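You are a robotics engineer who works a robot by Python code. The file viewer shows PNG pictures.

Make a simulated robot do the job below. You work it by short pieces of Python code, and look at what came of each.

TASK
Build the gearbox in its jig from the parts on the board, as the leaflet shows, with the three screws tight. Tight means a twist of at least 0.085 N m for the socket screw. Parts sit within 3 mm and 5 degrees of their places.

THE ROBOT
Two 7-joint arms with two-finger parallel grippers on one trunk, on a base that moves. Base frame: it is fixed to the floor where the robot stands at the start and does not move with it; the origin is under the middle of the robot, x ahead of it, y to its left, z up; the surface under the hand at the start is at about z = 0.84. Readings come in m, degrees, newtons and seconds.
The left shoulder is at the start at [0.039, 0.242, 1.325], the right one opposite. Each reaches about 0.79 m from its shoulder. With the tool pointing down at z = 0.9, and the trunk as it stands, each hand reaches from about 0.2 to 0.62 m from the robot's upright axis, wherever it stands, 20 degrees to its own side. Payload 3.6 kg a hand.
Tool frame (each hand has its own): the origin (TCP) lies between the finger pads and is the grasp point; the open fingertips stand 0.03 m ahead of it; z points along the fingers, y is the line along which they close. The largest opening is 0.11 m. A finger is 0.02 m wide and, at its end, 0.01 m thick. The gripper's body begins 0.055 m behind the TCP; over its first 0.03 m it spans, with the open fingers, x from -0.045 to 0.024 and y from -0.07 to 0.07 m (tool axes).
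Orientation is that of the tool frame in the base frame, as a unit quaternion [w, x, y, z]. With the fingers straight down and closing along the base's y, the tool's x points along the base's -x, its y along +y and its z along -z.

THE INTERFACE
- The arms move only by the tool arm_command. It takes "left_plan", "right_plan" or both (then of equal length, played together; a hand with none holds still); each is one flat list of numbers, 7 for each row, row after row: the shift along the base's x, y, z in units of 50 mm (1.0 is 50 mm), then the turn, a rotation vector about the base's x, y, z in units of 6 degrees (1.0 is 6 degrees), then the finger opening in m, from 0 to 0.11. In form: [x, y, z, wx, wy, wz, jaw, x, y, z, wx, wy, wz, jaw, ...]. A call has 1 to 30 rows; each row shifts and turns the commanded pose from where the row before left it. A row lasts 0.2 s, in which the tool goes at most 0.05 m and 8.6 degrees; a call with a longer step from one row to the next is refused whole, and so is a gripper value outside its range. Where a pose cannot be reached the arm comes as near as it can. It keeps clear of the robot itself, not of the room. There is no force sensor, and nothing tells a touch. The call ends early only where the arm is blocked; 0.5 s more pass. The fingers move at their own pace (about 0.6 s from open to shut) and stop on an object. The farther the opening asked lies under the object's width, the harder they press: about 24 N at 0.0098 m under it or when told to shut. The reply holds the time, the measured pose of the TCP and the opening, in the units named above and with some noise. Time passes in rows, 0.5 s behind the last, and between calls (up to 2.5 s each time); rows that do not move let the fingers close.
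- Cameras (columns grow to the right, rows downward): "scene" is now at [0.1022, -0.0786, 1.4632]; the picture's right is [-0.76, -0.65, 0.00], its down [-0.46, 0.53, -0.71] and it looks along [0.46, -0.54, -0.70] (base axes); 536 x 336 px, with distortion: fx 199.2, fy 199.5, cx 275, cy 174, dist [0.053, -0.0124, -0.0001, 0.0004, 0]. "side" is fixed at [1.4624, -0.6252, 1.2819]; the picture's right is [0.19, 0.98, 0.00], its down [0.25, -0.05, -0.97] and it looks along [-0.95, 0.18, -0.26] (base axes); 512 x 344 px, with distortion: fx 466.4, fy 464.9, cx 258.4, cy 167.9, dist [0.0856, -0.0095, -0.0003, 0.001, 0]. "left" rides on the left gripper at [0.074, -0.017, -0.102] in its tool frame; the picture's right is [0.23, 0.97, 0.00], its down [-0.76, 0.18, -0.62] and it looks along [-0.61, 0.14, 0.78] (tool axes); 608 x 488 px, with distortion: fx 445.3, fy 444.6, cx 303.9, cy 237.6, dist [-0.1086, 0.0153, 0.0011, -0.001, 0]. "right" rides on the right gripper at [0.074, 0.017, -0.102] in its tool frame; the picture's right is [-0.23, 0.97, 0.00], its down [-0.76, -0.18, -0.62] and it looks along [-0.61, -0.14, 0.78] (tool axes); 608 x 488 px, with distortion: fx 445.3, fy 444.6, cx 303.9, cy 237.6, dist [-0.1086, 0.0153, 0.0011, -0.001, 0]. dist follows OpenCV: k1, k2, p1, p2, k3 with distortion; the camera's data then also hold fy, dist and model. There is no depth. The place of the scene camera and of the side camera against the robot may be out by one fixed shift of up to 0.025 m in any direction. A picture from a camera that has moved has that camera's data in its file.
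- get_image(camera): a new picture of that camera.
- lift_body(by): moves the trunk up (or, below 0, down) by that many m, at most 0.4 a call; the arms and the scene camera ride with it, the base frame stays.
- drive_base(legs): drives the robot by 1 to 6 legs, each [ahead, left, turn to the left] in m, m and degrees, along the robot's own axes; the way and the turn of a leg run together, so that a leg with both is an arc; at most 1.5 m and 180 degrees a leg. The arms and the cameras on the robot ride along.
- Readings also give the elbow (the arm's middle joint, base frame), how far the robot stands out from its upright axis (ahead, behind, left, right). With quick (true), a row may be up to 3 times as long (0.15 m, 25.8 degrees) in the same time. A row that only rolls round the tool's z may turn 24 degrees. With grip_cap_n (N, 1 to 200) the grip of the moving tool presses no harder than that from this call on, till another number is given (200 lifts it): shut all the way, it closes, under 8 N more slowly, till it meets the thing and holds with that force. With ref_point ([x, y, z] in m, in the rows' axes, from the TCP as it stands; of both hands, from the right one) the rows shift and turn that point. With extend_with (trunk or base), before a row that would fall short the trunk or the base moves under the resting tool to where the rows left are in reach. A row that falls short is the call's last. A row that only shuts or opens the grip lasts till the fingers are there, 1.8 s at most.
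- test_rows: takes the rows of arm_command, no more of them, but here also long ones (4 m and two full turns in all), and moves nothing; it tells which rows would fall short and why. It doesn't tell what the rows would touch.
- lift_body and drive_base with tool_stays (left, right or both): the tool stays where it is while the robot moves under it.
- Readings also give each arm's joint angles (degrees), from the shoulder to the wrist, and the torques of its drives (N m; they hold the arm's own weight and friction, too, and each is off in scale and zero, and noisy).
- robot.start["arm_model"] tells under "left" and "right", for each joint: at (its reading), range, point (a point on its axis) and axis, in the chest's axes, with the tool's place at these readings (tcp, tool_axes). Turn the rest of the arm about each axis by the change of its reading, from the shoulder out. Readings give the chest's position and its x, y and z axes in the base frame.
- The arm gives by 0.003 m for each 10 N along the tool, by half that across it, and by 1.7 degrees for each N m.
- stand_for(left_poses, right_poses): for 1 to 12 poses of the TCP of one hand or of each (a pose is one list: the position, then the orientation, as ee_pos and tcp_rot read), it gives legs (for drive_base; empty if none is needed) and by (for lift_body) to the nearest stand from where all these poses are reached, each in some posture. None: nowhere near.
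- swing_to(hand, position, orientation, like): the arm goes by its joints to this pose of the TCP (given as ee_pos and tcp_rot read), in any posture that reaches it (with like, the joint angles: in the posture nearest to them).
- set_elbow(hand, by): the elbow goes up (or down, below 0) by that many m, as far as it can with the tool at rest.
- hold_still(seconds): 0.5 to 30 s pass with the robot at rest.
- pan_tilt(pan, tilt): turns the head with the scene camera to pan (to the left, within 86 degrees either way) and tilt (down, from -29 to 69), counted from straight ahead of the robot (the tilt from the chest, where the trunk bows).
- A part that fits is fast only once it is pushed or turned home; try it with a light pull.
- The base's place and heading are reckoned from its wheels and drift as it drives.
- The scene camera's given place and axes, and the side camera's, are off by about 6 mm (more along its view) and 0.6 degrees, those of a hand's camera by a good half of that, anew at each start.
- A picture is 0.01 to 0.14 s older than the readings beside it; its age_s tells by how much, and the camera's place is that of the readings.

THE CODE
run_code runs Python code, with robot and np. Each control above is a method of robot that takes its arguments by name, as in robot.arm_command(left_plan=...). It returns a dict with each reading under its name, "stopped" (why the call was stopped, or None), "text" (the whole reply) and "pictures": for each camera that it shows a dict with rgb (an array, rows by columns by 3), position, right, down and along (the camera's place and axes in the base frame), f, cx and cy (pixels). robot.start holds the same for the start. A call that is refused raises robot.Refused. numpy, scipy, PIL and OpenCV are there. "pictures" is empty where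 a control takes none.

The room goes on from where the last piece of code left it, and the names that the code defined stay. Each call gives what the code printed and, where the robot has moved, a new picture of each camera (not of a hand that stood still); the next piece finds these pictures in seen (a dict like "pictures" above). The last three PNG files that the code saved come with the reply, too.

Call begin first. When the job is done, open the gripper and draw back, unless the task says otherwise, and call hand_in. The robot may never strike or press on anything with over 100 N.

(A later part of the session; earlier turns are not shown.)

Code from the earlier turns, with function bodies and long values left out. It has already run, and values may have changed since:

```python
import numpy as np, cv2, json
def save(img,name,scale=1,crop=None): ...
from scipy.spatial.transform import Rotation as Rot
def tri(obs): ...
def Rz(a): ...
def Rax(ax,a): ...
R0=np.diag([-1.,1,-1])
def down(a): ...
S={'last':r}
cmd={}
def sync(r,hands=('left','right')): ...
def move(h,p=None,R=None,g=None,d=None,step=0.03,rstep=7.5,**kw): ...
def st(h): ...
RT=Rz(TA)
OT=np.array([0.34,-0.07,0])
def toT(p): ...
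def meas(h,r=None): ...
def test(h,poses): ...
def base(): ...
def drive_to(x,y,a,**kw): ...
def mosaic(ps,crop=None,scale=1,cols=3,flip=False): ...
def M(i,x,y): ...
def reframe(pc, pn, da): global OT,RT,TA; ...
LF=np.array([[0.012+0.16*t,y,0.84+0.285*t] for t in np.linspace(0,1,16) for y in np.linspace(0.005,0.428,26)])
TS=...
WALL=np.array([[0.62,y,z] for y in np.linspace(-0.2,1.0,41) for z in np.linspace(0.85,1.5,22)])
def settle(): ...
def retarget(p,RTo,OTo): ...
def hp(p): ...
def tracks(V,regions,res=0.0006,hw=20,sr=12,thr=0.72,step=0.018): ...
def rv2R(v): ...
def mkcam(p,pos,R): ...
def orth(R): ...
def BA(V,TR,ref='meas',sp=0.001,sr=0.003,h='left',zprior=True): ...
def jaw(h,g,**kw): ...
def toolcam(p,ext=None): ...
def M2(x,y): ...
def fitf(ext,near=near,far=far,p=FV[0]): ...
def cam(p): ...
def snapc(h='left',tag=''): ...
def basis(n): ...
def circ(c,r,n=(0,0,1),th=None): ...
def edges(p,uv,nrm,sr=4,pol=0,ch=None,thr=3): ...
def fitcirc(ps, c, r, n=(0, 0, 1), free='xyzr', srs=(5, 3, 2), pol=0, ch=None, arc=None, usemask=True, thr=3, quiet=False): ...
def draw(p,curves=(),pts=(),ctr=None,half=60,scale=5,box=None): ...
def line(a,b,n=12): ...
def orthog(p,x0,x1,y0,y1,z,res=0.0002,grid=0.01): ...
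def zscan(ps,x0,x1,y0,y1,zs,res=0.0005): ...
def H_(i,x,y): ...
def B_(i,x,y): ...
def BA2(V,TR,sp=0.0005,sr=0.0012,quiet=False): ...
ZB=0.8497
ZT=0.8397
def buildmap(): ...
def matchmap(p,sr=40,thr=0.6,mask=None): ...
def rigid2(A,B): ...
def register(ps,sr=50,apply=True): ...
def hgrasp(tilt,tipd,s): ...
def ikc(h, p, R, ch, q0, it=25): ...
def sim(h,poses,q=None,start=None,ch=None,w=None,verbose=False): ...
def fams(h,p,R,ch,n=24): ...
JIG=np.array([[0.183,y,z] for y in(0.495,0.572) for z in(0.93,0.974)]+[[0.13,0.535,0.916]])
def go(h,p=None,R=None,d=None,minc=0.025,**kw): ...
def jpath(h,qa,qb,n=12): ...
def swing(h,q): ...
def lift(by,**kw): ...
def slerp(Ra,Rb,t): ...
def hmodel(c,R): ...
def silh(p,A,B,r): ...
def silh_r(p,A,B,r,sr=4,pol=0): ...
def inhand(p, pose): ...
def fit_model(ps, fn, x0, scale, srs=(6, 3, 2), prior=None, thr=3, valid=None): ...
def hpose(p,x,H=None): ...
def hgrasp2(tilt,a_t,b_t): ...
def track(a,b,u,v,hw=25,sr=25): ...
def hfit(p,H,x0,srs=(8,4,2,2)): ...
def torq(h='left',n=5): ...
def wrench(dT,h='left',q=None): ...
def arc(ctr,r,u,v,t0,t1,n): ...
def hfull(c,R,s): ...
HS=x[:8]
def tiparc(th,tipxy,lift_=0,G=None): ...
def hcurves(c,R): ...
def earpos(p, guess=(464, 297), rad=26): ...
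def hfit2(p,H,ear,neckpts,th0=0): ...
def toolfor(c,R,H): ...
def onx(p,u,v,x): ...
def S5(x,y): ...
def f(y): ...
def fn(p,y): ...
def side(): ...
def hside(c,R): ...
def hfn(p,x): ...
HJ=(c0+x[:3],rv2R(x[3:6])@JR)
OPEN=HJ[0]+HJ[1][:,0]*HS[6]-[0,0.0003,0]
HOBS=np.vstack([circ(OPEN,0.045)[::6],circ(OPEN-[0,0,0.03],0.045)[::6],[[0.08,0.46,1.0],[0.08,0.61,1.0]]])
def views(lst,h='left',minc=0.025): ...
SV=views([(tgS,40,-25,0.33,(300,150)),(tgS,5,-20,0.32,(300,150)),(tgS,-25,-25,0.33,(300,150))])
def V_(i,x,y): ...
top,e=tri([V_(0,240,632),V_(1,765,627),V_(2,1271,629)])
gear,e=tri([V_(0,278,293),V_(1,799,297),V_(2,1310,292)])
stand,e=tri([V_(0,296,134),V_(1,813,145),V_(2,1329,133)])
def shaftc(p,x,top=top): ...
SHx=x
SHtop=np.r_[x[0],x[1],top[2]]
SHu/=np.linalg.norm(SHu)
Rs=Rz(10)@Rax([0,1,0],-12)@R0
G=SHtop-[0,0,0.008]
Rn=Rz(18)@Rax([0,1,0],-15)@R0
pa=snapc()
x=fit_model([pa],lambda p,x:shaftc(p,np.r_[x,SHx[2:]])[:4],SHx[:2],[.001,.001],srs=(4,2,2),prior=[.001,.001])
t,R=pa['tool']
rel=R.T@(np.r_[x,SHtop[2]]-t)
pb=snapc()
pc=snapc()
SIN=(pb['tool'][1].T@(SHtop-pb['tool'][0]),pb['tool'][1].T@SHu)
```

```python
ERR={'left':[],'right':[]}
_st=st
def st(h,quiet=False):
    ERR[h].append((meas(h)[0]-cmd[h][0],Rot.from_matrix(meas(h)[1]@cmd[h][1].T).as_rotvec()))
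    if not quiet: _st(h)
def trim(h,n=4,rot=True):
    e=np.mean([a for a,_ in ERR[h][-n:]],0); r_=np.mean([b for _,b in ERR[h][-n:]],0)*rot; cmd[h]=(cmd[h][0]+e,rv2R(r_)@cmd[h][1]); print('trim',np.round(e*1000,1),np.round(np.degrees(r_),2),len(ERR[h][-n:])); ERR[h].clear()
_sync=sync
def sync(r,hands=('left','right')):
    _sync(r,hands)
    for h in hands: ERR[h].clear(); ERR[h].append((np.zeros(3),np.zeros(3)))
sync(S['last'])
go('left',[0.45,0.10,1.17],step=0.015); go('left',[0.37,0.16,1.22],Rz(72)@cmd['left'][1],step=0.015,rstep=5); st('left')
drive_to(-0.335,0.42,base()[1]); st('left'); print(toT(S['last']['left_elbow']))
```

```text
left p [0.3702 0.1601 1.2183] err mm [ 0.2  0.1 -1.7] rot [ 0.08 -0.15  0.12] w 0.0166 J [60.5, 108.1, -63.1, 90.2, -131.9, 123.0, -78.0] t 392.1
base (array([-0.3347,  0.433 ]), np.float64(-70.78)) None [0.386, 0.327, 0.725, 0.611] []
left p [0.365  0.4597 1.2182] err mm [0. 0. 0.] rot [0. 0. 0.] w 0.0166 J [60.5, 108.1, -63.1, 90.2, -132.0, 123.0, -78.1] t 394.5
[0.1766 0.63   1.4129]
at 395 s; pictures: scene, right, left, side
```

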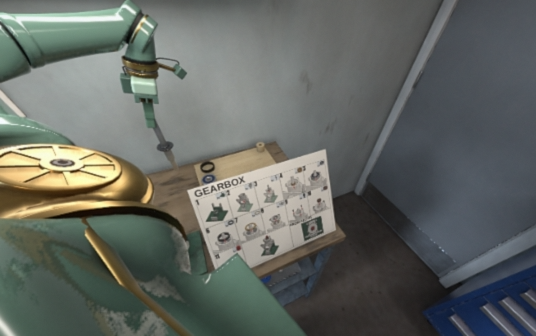

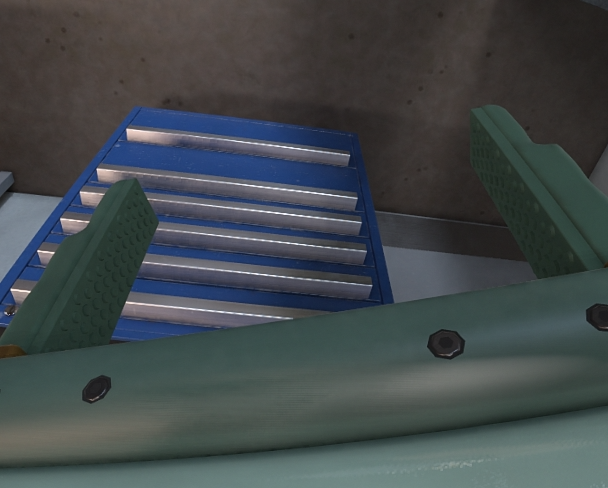

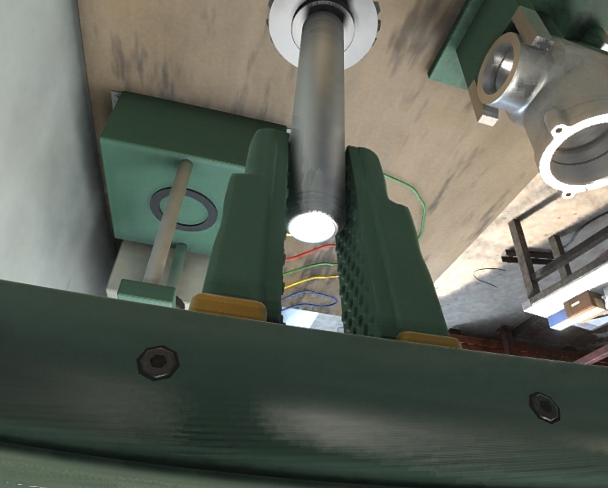

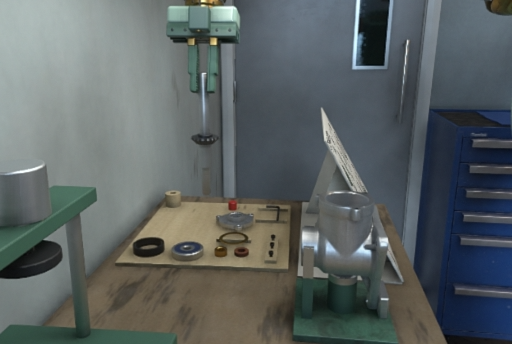

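```python
def Rsh(yaw): return Rz(yaw)@Rax([0,1,0],-15)@R0
RV=[]
for pos,yaw in[([0.29,0.50,1.17],150),([0.27,0.58,1.15],180),([0.24,0.66,1.15],205)]:
    go('left',pos,Rsh(yaw),step=0.02,rstep=5); settle(); RV.append(snapc()); st('left')
register(RV,sr=40)
def rimcurves(c,R): return hfull(c,R,HS)[:7]
def reg_housing(ps,fn=rimcurves,apply=True,srs=(6,3,2,2),ref=None):
    ref=ref or HJ; n=len(ps)
    def f(p,x):
        k=[i for i,v in enumerate(ps) if v is p][0]; return fn(ref[0]+x[:3]+x[4+3*k:7+3*k],Rz(np.degrees(x[3]))@ref[1])
    x=fit_model(ps,f,np.zeros(4+3*n),[.001]*3+[.01]+[.001]*3*n,srs=srs,prior=[.01,.01,.002,.02]+[.0004]*3*n)
    print('housing shift',np.round(x[:3]*1000,2),'yaw %.2f'%np.degrees(x[3]),np.round(x[4:]*1000,1))
    if apply:
        RTo,OTo=RT.copy(),OT.copy(); reframe(ref[0][:2]+x[:2],ref[0][:2],0)
        for p in ps:
            tl=p['tool']; retarget(p,RTo,OTo); A_=RT.T@RTo; p['tool']=(A_@tl[0]+RT.T@(OTo-OT),A_@tl[1])
    return x
x=reg_housing(RV)
save(mosaic([draw(p,[a for a,_ in rimcurves(*HJ)],box=(100,0,560,330),scale=1.7) for p in RV],cols=2),'a.png')
```

```text
left p [0.2914 0.5007 1.1689] err mm [ 1.4  0.7 -1.1] rot [ 0.07 -0.01  0.05] w 0.0166 J [80.5, 118.7, -86.5, 100.9, -120.0, 118.5, -17.2] t 398.1
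left p [0.2722 0.5802 1.1513] err mm [2.2 0.2 1.3] rot [ 0.05 -0.03  0.01] w 0.0166 J [89.3, 132.1, -95.5, 100.9, -118.6, 115.2, 1.0] t 400.2
left p [0.2395 0.6607 1.1513] err mm [-0.5  0.7  1.3] rot [ 0.17 -0.07 -0.02] w 0.0166 J [91.5, 146.5, -95.1, 100.2, -117.8, 115.7, 11.0] t 402.2
reg 354 / 364 shift [2.2 6.4] yaw -0.47 rms 0.69
frame -103.18554986612602 [ 0.3866 -0.1193  0.    ] base (array([-0.3349,  0.4226]), np.float64(-70.31))
reg 343 / 346 shift [0. 0.] yaw 0.00 rms 0.68
frame -103.185262154746 [ 0.3866 -0.1193  0.    ] base (array([-0.3349,  0.4226]), np.float64(-70.31))
fit med 0.33 inl 128/179
housing shift [-11.95   1.91  -9.74] yaw -1.05 [-0.1  0.2  0.2  0.  -5.9 -1.5 14.1 -0.1 10.5]
frame -103.185262154746 [ 0.3912 -0.1081  0.    ] base (array([-0.323 ,  0.4207]), np.float64(-70.31))
at 402 s; pictures: scene, left, side, a.png
```

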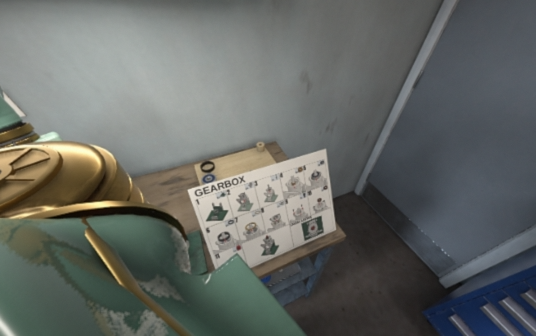

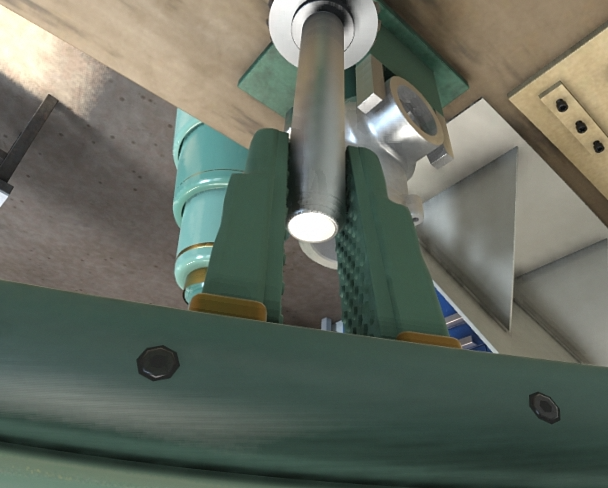

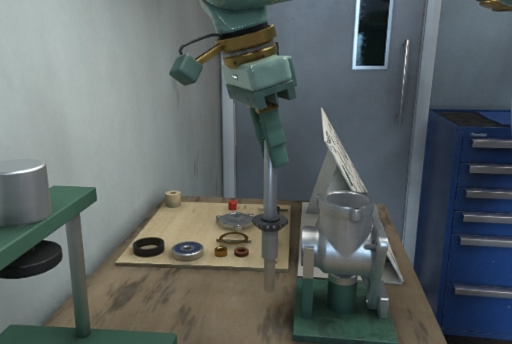

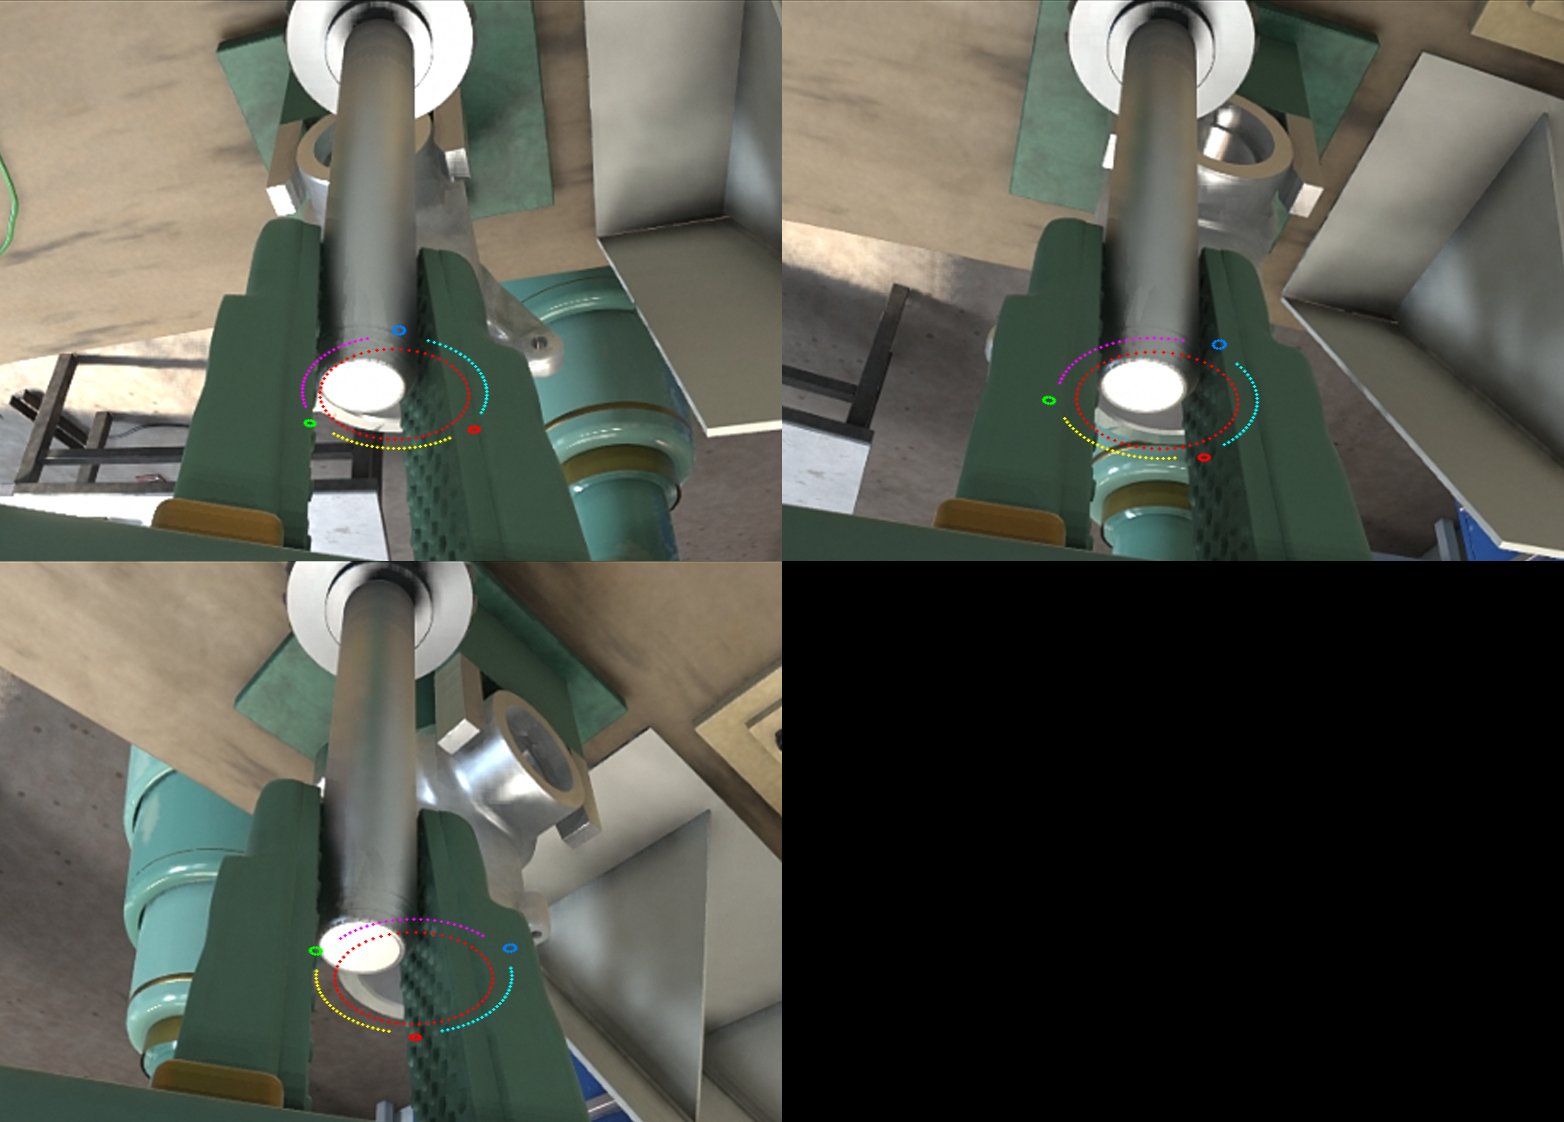

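```python
register(RV,sr=40); trim('left',3)
for p in RV: register([p],sr=6,apply=False)
def shaft_tool(topz,yaw=180,dxy=(0,0)):
    Rt=Rsh(yaw); u=Rt@SIN[1]; Rt=rv2R(np.cross(u,[0,0,1]))@Rt
    return np.r_[OPEN[:2]+dxy,topz]-Rt@SIN[0],Rt
W=[(np.array([0.26,0.56,1.27]),Rsh(180)),shaft_tool(1.27),shaft_tool(1.15),shaft_tool(1.086)]
print(sim('left',W,verbose=True),test('left',W))
go('left',*W[0]); go('left',*W[1]); settle(); st('left')
go('left',*shaft_tool(1.245),step=0.01); settle(); st('left'); pa=snapc()
def shaft_now(p): t,R=p['tool']; return t+R@SIN[0],R@SIN[1]
def shaft_sil(p,t,u): return silh(p,t-u*0.035,t-u*0.10,0.0085)+silh(p,t-u*0.125,t-u*0.16,0.011)+silh(p,t-u*0.165,t-u*0.205,0.007)
t,u=shaft_now(pa); print(t,u); sv=side()
save(np.hstack([draw(sv,shaft_sil(sv,t,u)+[circ(OPEN,HS[0])],box=(310,60,390,230),scale=6),draw(pa,shaft_sil(pa,t,u)[:2]+[circ(OPEN,HS[1])],box=(200,0,440,255),scale=4)]),'a.png')
```

```text
reg 368 / 385 shift [11.9 -1.9] yaw 0.00 rms 0.70
frame -103.1821888672627 [ 0.3866 -0.1193  0.    ] base (array([-0.3349,  0.4227]), np.float64(-70.32))
reg 343 / 346 shift [ 0. -0.] yaw -0.00 rms 0.68
frame -103.18517058535656 [ 0.3866 -0.1193  0.    ] base (array([-0.3349,  0.4226]), np.float64(-70.31))
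trim [1.  0.5 0.5] [ 0.1  -0.03  0.01] 3
reg 145 / 146 shift [-0.1 -0.4] yaw 0.09 rms 0.51
reg 121 / 121 shift [0.3 0.1] yaw -0.04 rms 0.38
reg 79 / 79 shift [-0.4  0.5] yaw 0.08 rms 0.63
   [  67.  136.  -71.  102. -106.  123.   -3.] [0.07 0.72 1.46] True 0.178
   [  81.  145.  -69.  133. -105.  127.   14.] [0.02 0.76 1.42] False 0.141
   [  88.  145.  -97.  135. -115.  108.   24.] [0.02 0.76 1.38] False 0.076
   [  87.  142. -111.  132. -117.   92.   31.] [0.03 0.76 1.37] True 0.027
(False, 0.027, array([  87.,  142., -111.,  132., -117.,   92.,   31.]), 2) every row is in reach
left p [0.13   0.5351 1.2679] err mm [-0.1  0.1  0.4] rot [ 0.02 -0.17  0.16] w 0.0166 J [83.9, 146.7, -69.2, 132.8, -109.1, 132.1, 12.9] t 405.9
left p [0.1296 0.533  1.2431] err mm [-0.5 -2.   0.6] rot [ 0.02 -0.17  0.16] w 0.0166 J [86.1, 146.8, -75.1, 134.3, -111.0, 128.1, 15.3] t 407.5
[0.1288 0.5338 1.2455] [-0.0032  0.0001  1.    ]
at 407 s; pictures: scene, left, side, a.png
```

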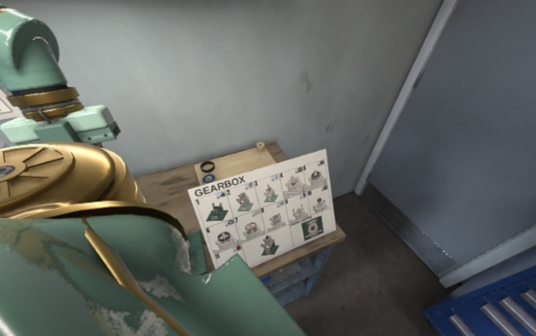

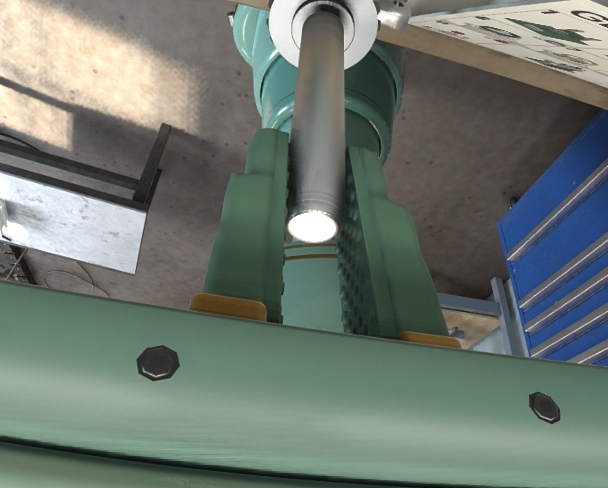

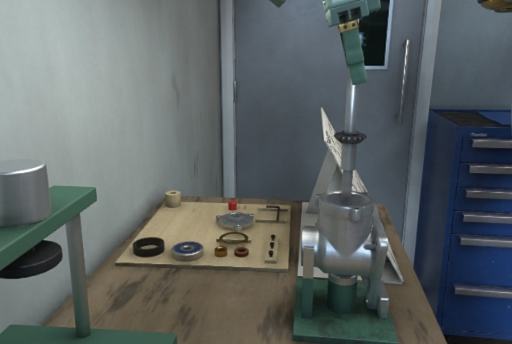

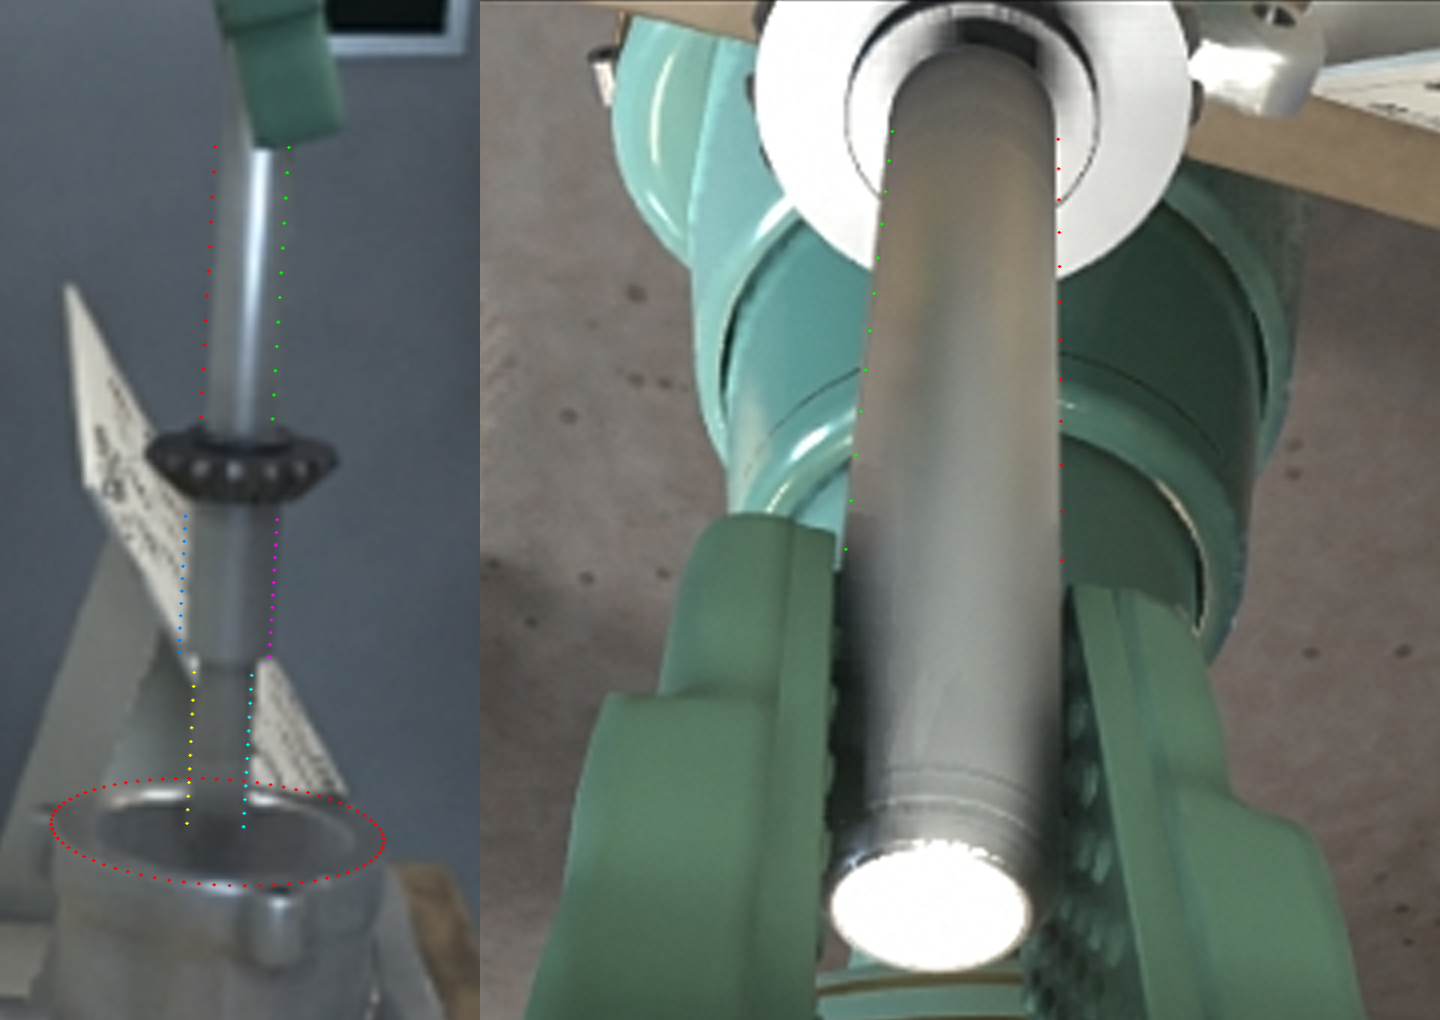

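```python
for z in(1.20,1.17,1.146):
    move('left',*shaft_tool(z),step=0.008); settle(); st('left'); pa=snapc(); print(shaft_now(pa)[0]*1000)
t,u=shaft_now(pa); sv=side()
def notheld(p,ci,P3,uv): return (np.abs(uv[:,0]-320)>62)
xx=fit_model([pa],lambda p,x:rimcurves(HJ[0]+[x[0],x[1],0],HJ[1]),[0,0],[.001,.001],srs=(4,2,2),valid=notheld); print('rim seen at',xx*1000,'shaft at',(t-u*0.21)[:2]*1000-OPEN[:2]*1000,(t-u*0.1)[:2]*1000-OPEN[:2]*1000)
save(np.hstack([draw(sv,shaft_sil(sv,t,u)+[circ(OPEN,HS[0])],box=(310,110,390,230),scale=6),draw(pa,shaft_sil(pa,t,u)[:2]+[a for a,_ in rimcurves(*HJ)],box=(180,0,460,180),scale=4)]),'a.png')
```

```text
left p [0.1295 0.5348 1.1974] err mm [-0.6 -0.2 -0.1] rot [ 0.02 -0.17  0.16] w 0.0166 J [96.5, 146.7, -87.3, 135.7, -123.1, 130.6, 14.4] t 409.6
[ 128.8779  535.2895 1199.6867]
left p [0.1296 0.536  1.1675] err mm [-0.5  1.  -0. ] rot [-0.   -0.34 -0.16] w 0.0166 J [82.0, 146.6, -92.0, 135.8, -109.7, 104.7, 24.6] t 411.3
[ 129.0247  535.7309 1170.0143]
left p [0.1302 0.5363 1.1442] err mm [0.1 1.3 0.7] rot [-0.   -0.34 -0.16] w 0.0166 J [83.1, 145.6, -97.5, 135.3, -112.0, 100.9, 26.4] t 412.7
[ 129.3087  536.1741 1146.7181]
fit med 0.18 inl 48/48
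rim seen at [1.6174 0.1027] shaft at [1.0199 1.3358] [0.421  1.4177]
at 413 s; pictures: scene, left, side, a.png
```

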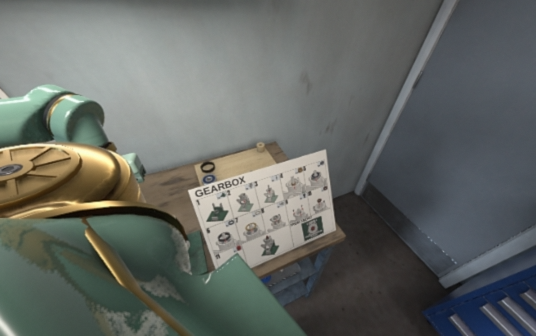

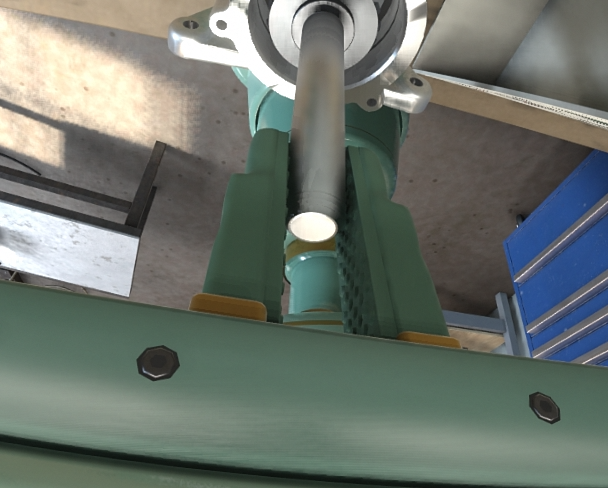

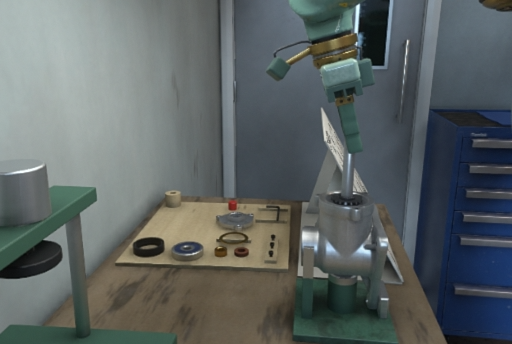

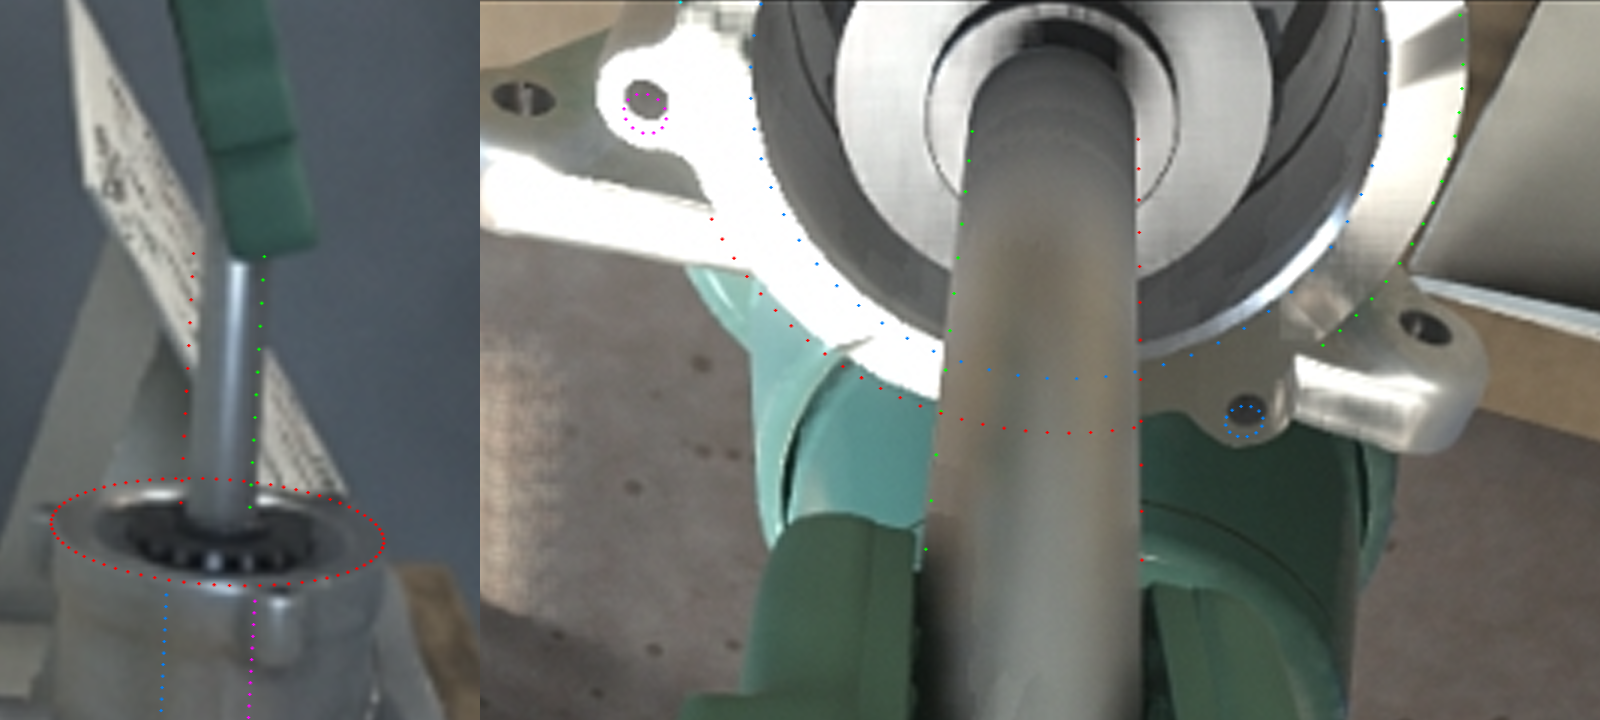

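```python
move('left',d=[0.001,-0.0009,0])
for dz in(0.007,0.005,0.005,0.005):
    move('left',d=[0,0,-dz],step=0.0015); settle(); st('left'); pa=snapc(); print(shaft_now(pa)[0]*1000,track(pc,pa,320,25,hw=22,sr=12))
```

```text
left p [0.1315 0.533  1.1361] err mm [ 0.4 -1.1 -0.4] rot [-0.   -0.34 -0.16] w 0.0166 J [83.6, 144.7, -99.1, 134.8, -112.7, 99.7, 27.3] t 415.1
[ 130.3035  533.3539 1138.6787] [-13.17  -5.54   0.57]
left p [0.1306 0.5339 1.1318] err mm [-0.5 -0.3  0.3] rot [ 0.   -0.17  0.  ] w 0.0166 J [83.8, 144.5, -100.3, 134.6, -113.1, 98.9, 27.6] t 416.7
[ 129.8844  534.015  1134.0031] [-132.14   -5.43    0.57]
left p [0.1303 0.5347 1.1273] err mm [-0.8  0.6  0.8] rot [ 0.   -0.17  0.  ] w 0.0166 J [84.1, 144.3, -101.3, 134.4, -113.5, 98.2, 27.9] t 418.3
[ 129.5775  534.733  1129.4155] [217.18  -5.48   0.57]
left p [0.1299 0.5335 1.1219] err mm [-1.2 -0.6  0.4] rot [-0.02 -0.18 -0.16] w 0.0166 J [84.3, 144.0, -102.4, 134.2, -113.9, 97.5, 28.3] t 419.8
[ 129.4991  533.91   1124.4393] [492.46  -5.38   0.57]
at 420 s; pictures: scene, left, side
```

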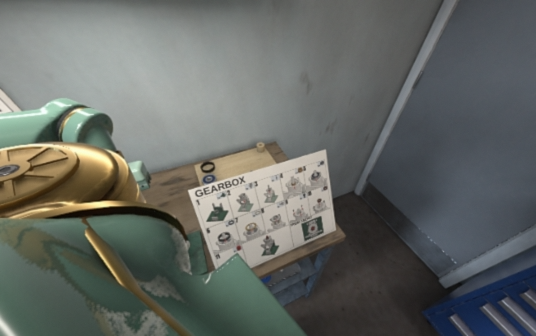

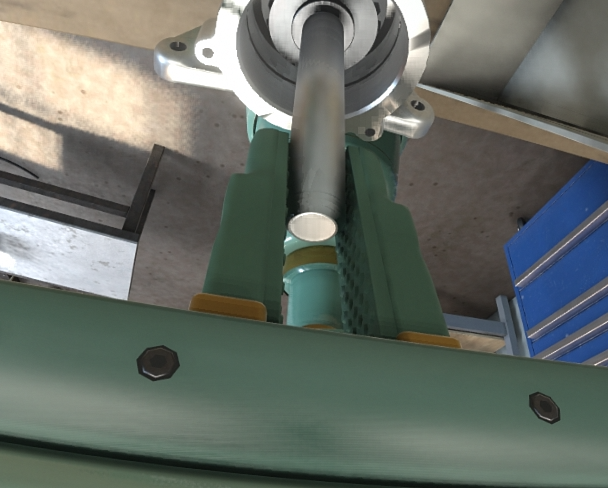

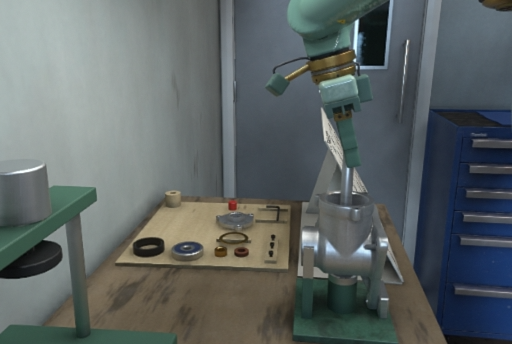

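```python
def press(h,dz,n,thr=0.002,step=0.0015,fn=None,axis=(0,0,-1)):
    ax=np.array(axis,float)
    for i in range(n):
        move(h,d=ax*dz,step=step,tol=0.012); settle(); e=meas(h)[0]-cmd[h][0]
        print(np.round(meas(h)[0]*1000,1),'err',np.round(e*1000,1),fn() if fn else '')
        if -e@ax>thr: return True
    return False
def topspot():
    p=snapc(); g_=p['rgb'][205:250,285:345].min(2)>200; ii,jj=np.nonzero(g_); return (round(285+jj.mean(),1),round(205+ii.mean(),1)) if len(ii) else None
if not press('left',0.009,3,fn=topspot): press('left',0.003,6,fn=topspot,thr=0.0025)
print(shaft_now(snapc())[0])
```

```text
[ 131.   534.  1113.4] err [-0.  -0.1  0.9] (np.float64(318.6), np.float64(228.2))
[ 131.   533.7 1103.8] err [-0.1 -0.4  0.3] (np.float64(306.3), np.float64(226.0))
[ 131.4  535.6 1095.2] err [0.3 1.5 0.7] (np.float64(304.8), np.float64(217.2))
[ 131.4  533.5 1092.5] err [ 0.3 -0.6  1. ] (np.float64(304.9), np.float64(214.1))
[ 131.3  534.1 1089. ] err [0.2 0.  0.5] (np.float64(310.5), np.float64(213.2))
[ 130.8  534.3 1087.1] err [-0.3  0.2  1.6] (np.float64(308.0), np.float64(213.5))
[ 130.5  534.2 1087. ] err [-0.6  0.1  4.5] (np.float64(306.1), np.float64(227.4))
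[0.1297 0.5343 1.0894]
at 431 s; pictures: scene, left, side
```

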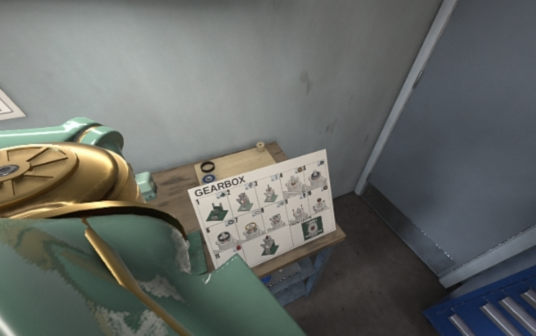

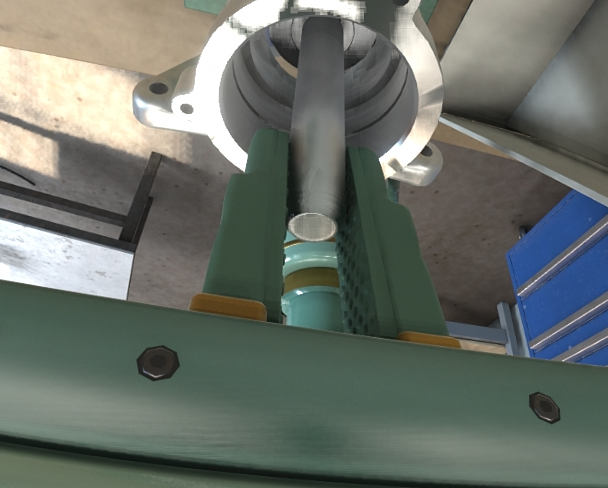

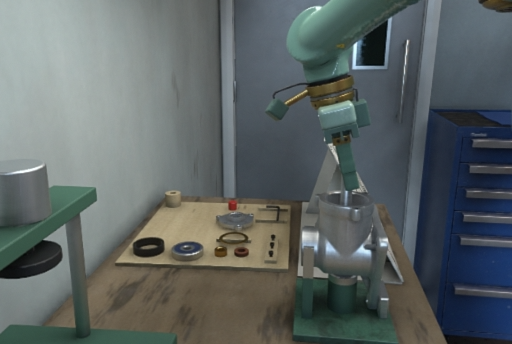

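```python
move('left',d=[0,0,0.003]); jaw('left',0.05); move('left',d=[0.01,0,0.06],step=0.012)
SHO=line(np.r_[OPEN[:2],1.04],np.r_[OPEN[:2],1.09],4); OBS=np.vstack([LF,TS,WALL,JIG,HOBS,SHO])
go('left',[0.18,0.55,1.17],g=0.11)
tgJ=np.r_[OPEN[:2],1.04]
JV2=views([(tgJ,180,-5,0.26,(300,150)),(tgJ,135,0,0.28,(300,150)),(tgJ,-135,-5,0.26,(300,150))])
def topfit(ps,z0=1.089):
    def f(p,x):
        t=x[:3]; u=np.array([x[3],x[4],1.]); return [(L_,0) for L_ in silh(p,t-u*0.006,t-u*0.04,0.0085)+silh(p,t-u*0.04,t-u*0.075,0.0085)]+[(circ(t,x[5],u),0)]
    x=fit_model(ps,f,[*OPEN[:2],z0,0,0,0.007],[.001]*3+[.01,.01,.001],srs=(5,3,2)); print(np.round(x*1000,1)); return x,f
x,f=topfit(JV2); reg_housing(JV2,apply=False)
save(mosaic([draw(p,[a for a,_ in f(p,x)],ctr=tgJ+[0,0,0.01],half=110,scale=2.4) for p in JV2],cols=3),'a.png')
```

```text
left p [0.1822 0.5434 1.165 ] err mm [-1.1  0.5  0.3] rot [-0.22 -0.29  0.03] w 0.1093 J [79.8, 145.4, -91.0, 130.9, -112.4, 95.9, 25.7] t 435.7
left p [0.1734 0.5045 1.1871] err mm [ 0.2 -0.7  0.4] rot [-0.3  -0.17  0.23] w 0.1093 J [74.7, 143.3, -83.2, 138.2, -110.9, 91.9, -6.8] t 438.1
NOT GOING [0.1617 0.5785 1.1647] (False, 0.024, array([  81.,  145.,  -93.,  134., -110.,   92.,   64.]), 2) left hand would fall short: row 2, 3, 4 (row 2: joint 2 at its end (1 is at the shoulder); short by 0.013 m and 14.0 degrees; another posture of the arm reaches the last pose; with extend_with the robot looks for a place from which the rows are in reach)
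fit med 0.23 inl 162/191
[ 130.7  534.6 1089.5   11.    -2.3    6.6]
fit med 0.23 inl 321/325
housing shift [ 0.64 -0.26 -0.51] yaw 0.11 [-0.1  0.   0.1  0.1 -0.  -0.1]
at 438 s; pictures: scene, left, side, a.png
```

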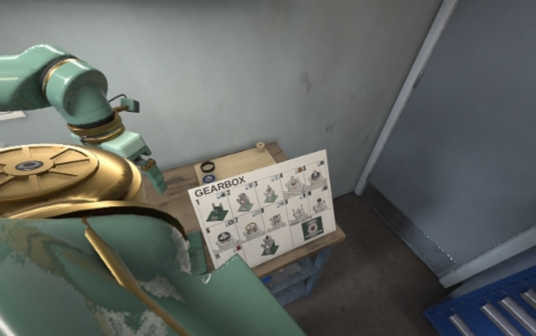

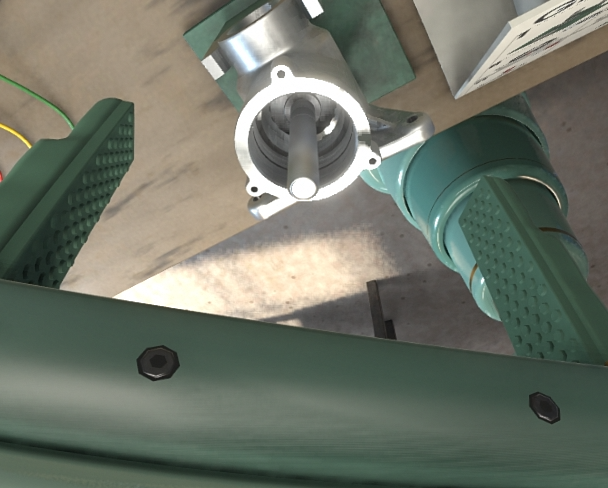

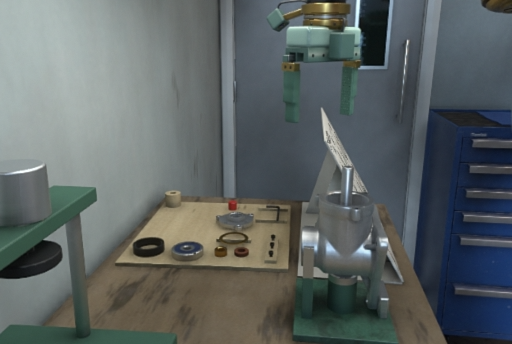

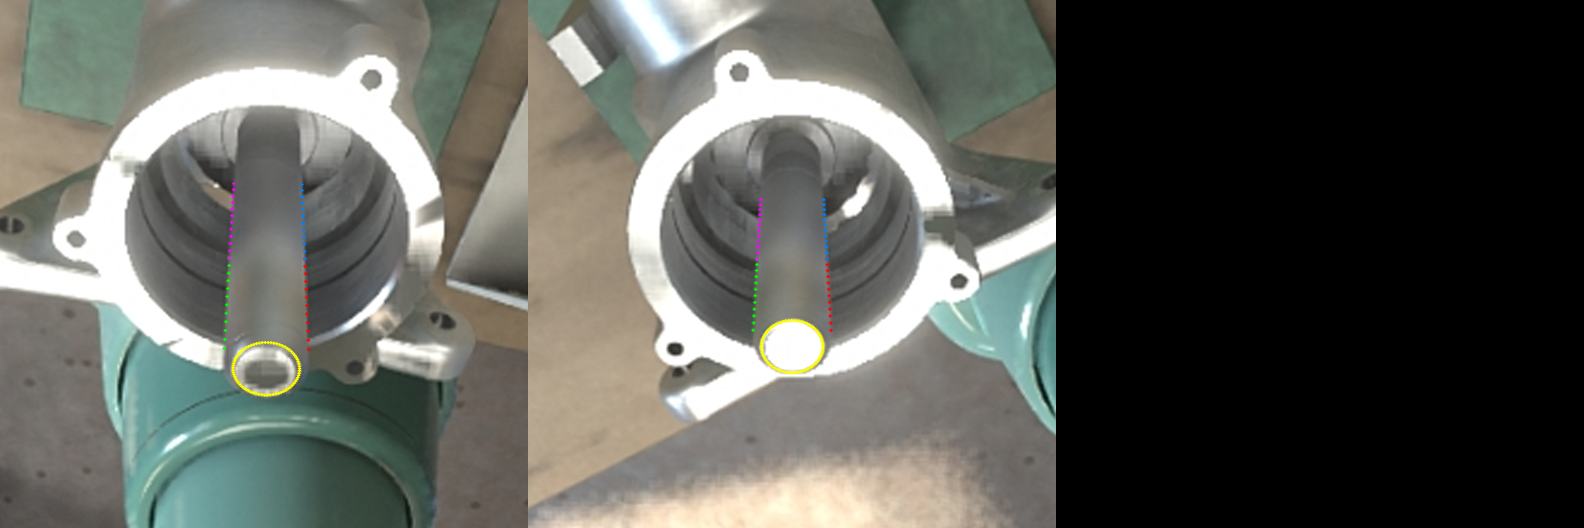

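```python
go('left',[0.33,0.50,1.22],down(110))
drive_to(-0.325,0.53,base()[1])
lift(-0.19); st('left'); print(toT(S['last']['left_elbow']))
tg_=[0.37,0.35,0.86]
PV=views([(tg_,110,5,0.27,(300,140)),(tg_,60,0,0.24,(300,150)),(tg_,150,0,0.24,(300,150))])
register(PV,sr=30); trim('left',3)
save(mosaic(PV,(80,0,540,320),1.7,2),'a.png')
```

```text
base (array([-0.3225,  0.53  ]), np.float64(-70.11)) None [0.384, 0.299, 0.722, 0.611] []
chest [-0.3045  0.4768  1.1764] None []
left p [0.34   0.6109 1.0306] err mm [0. 0. 0.] rot [0. 0. 0.] w 0.1093 J [43.5, 137.6, -74.4, 103.2, -73.4, 69.6, -57.4] t 445.0
[0.111  0.7245 1.3526]
left p [0.391  0.3246 1.0028] err mm [ 3.2 -0.1 -0.8] rot [ 0.03 -0.28  0.08] w 0.1093 J [-13.6, 112.9, -0.8, 80.3, -84.8, 77.8, -31.7] t 448.0
left p [0.3588 0.3174 0.97  ] err mm [ 0.3 -0.2 -1.2] rot [-0.24 -0.08 -0.14] w 0.1093 J [-20.5, 114.2, 2.3, 85.0, -85.4, 76.0, -75.3] t 450.4
left p [0.4041 0.339  0.9689] err mm [ 1.8  0.5 -2.3] rot [-0.12 -0.23 -0.15] w 0.1093 J [-23.9, 114.6, 0.6, 74.5, -79.7, 76.5, 3.5] t 453.8
reg 109 / 144 shift [-0.5  1.8] yaw 0.69 rms 0.83
frame -102.49765682746546 [ 0.3834 -0.1234  0.    ] base (array([-0.3209,  0.5361]), np.float64(-70.8))
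reg 114 / 139 shift [ 0.1 -0.1] yaw 0.05 rms 0.87
frame -102.45172361592387 [ 0.3829 -0.1238  0.    ] base (array([-0.3208,  0.5368]), np.float64(-70.85))
trim [ 1.8  0.  -1.4] [-0.11 -0.2  -0.07] 3
at 454 s; pictures: scene, right, left, side, a.png
```

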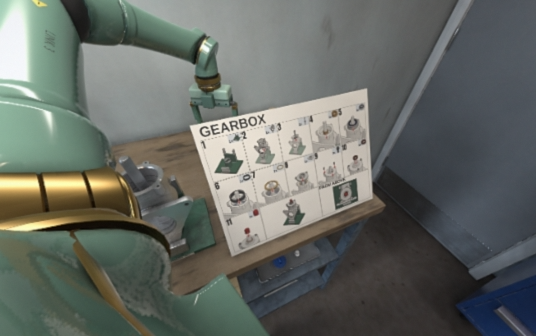

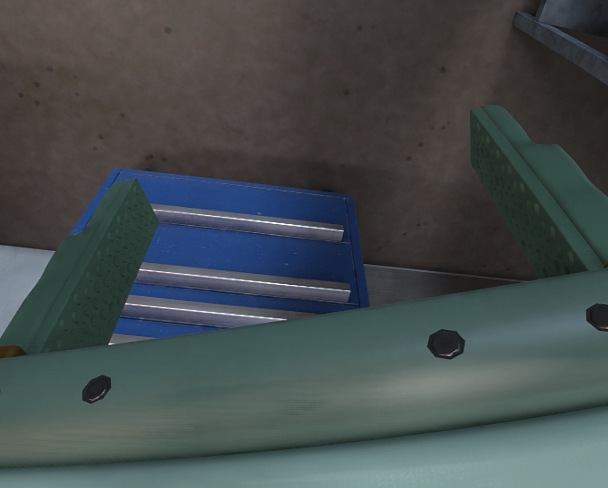

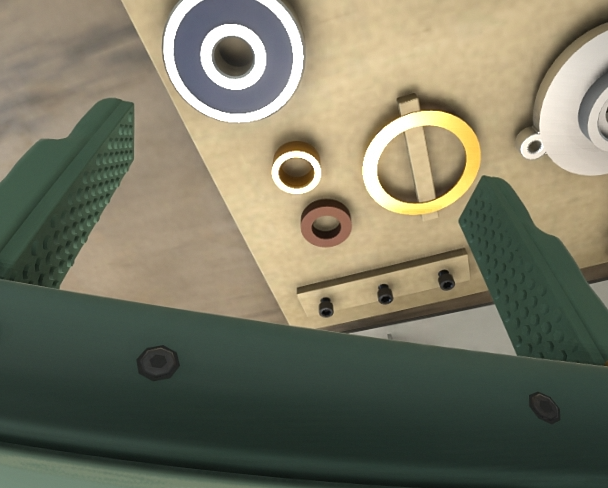

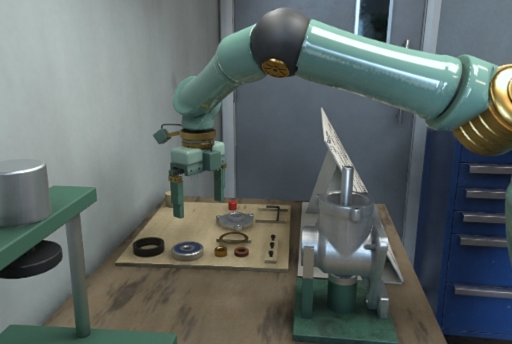

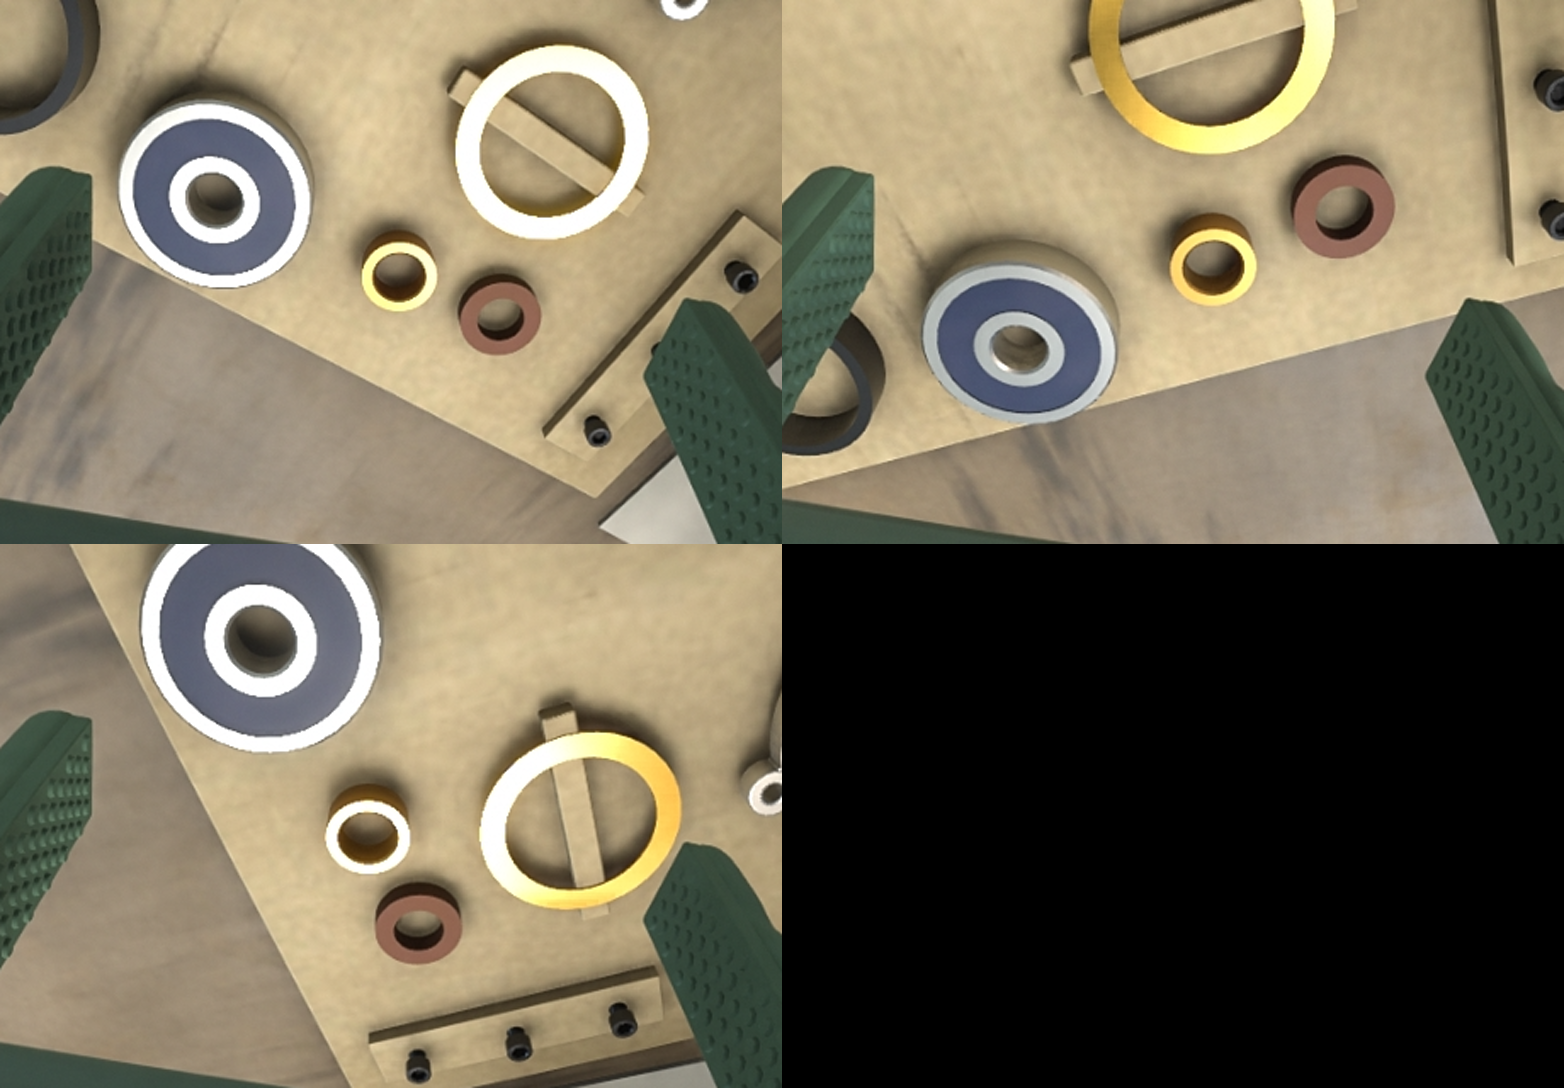

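```python
TRp=tracks(PV,[(0.24,0.50,0.26,0.40,ZB),(0.25,0.5,0.43,0.52,ZT)],res=0.0004,hw=20,sr=10,thr=0.55,step=0.01)
PV2,_=BA2(PV,TRp)
PM={}
for k,c,r_,pol in [('sl_out',[0.3584,0.3575,0.8625],0.013,-1),('sl_in',[0.3584,0.3575,0.8625],0.009,1),('bear_blue',[0.4242,0.3667,0.8648],0.0265,1),('bear_in',[0.4242,0.3667,0.8648],0.0146,-1),('seal_out',[0.3155,0.3543,0.858],0.015,0),('seal_in',[0.3155,0.3543,0.858],0.0085,-1),('shim_out',[0.3398,0.2947,0.8594],0.031,-1),('shim_in',[0.3398,0.2947,0.8594],0.0235,1)]:
    print(k,end=' '); PM[k]=fitcirc(PV2,c,r_,pol=pol,srs=(4,2,2))
save(mosaic([draw(p,[circ(*v) for v in PM.values()],ctr=[0.355,0.345,0.86],half=130,scale=3) for p in PV2[::2]],cols=2),'a.png')
```

```text
inl 0.99 rms 0.21 n [64 64 63] max shift mm 0.5 z [(0.8397, 0.8403), (0.8497, 0.8493)]
sl_out c [358.13 358.38 861.01] r 13.15 n  med 0.08 inl 216/216
sl_in c [358.15 358.37 860.98] r 9.43 n  med 0.08 inl 216/216
bear_blue c [425.31 365.57 865.21] r 26.42 n  med 0.12 inl 205/205
bear_in c [425.24 365.54 865.32] r 14.64 n  med 0.13 inl 216/216
seal_out c [316.32 353.84 858.05] r 15.04 n  med 0.05 inl 200/209
seal_in c [316.72 353.35 855.11] r 6.73 n  med 0.45 inl 128/185
shim_out c [340.26 293.94 858.35] r 31.79 n  med 0.10 inl 183/183
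shim_in c [340.41 293.86 858.66] r 23.87 n  med 0.11 inl 184/187
at 454 s; pictures: a.png
```

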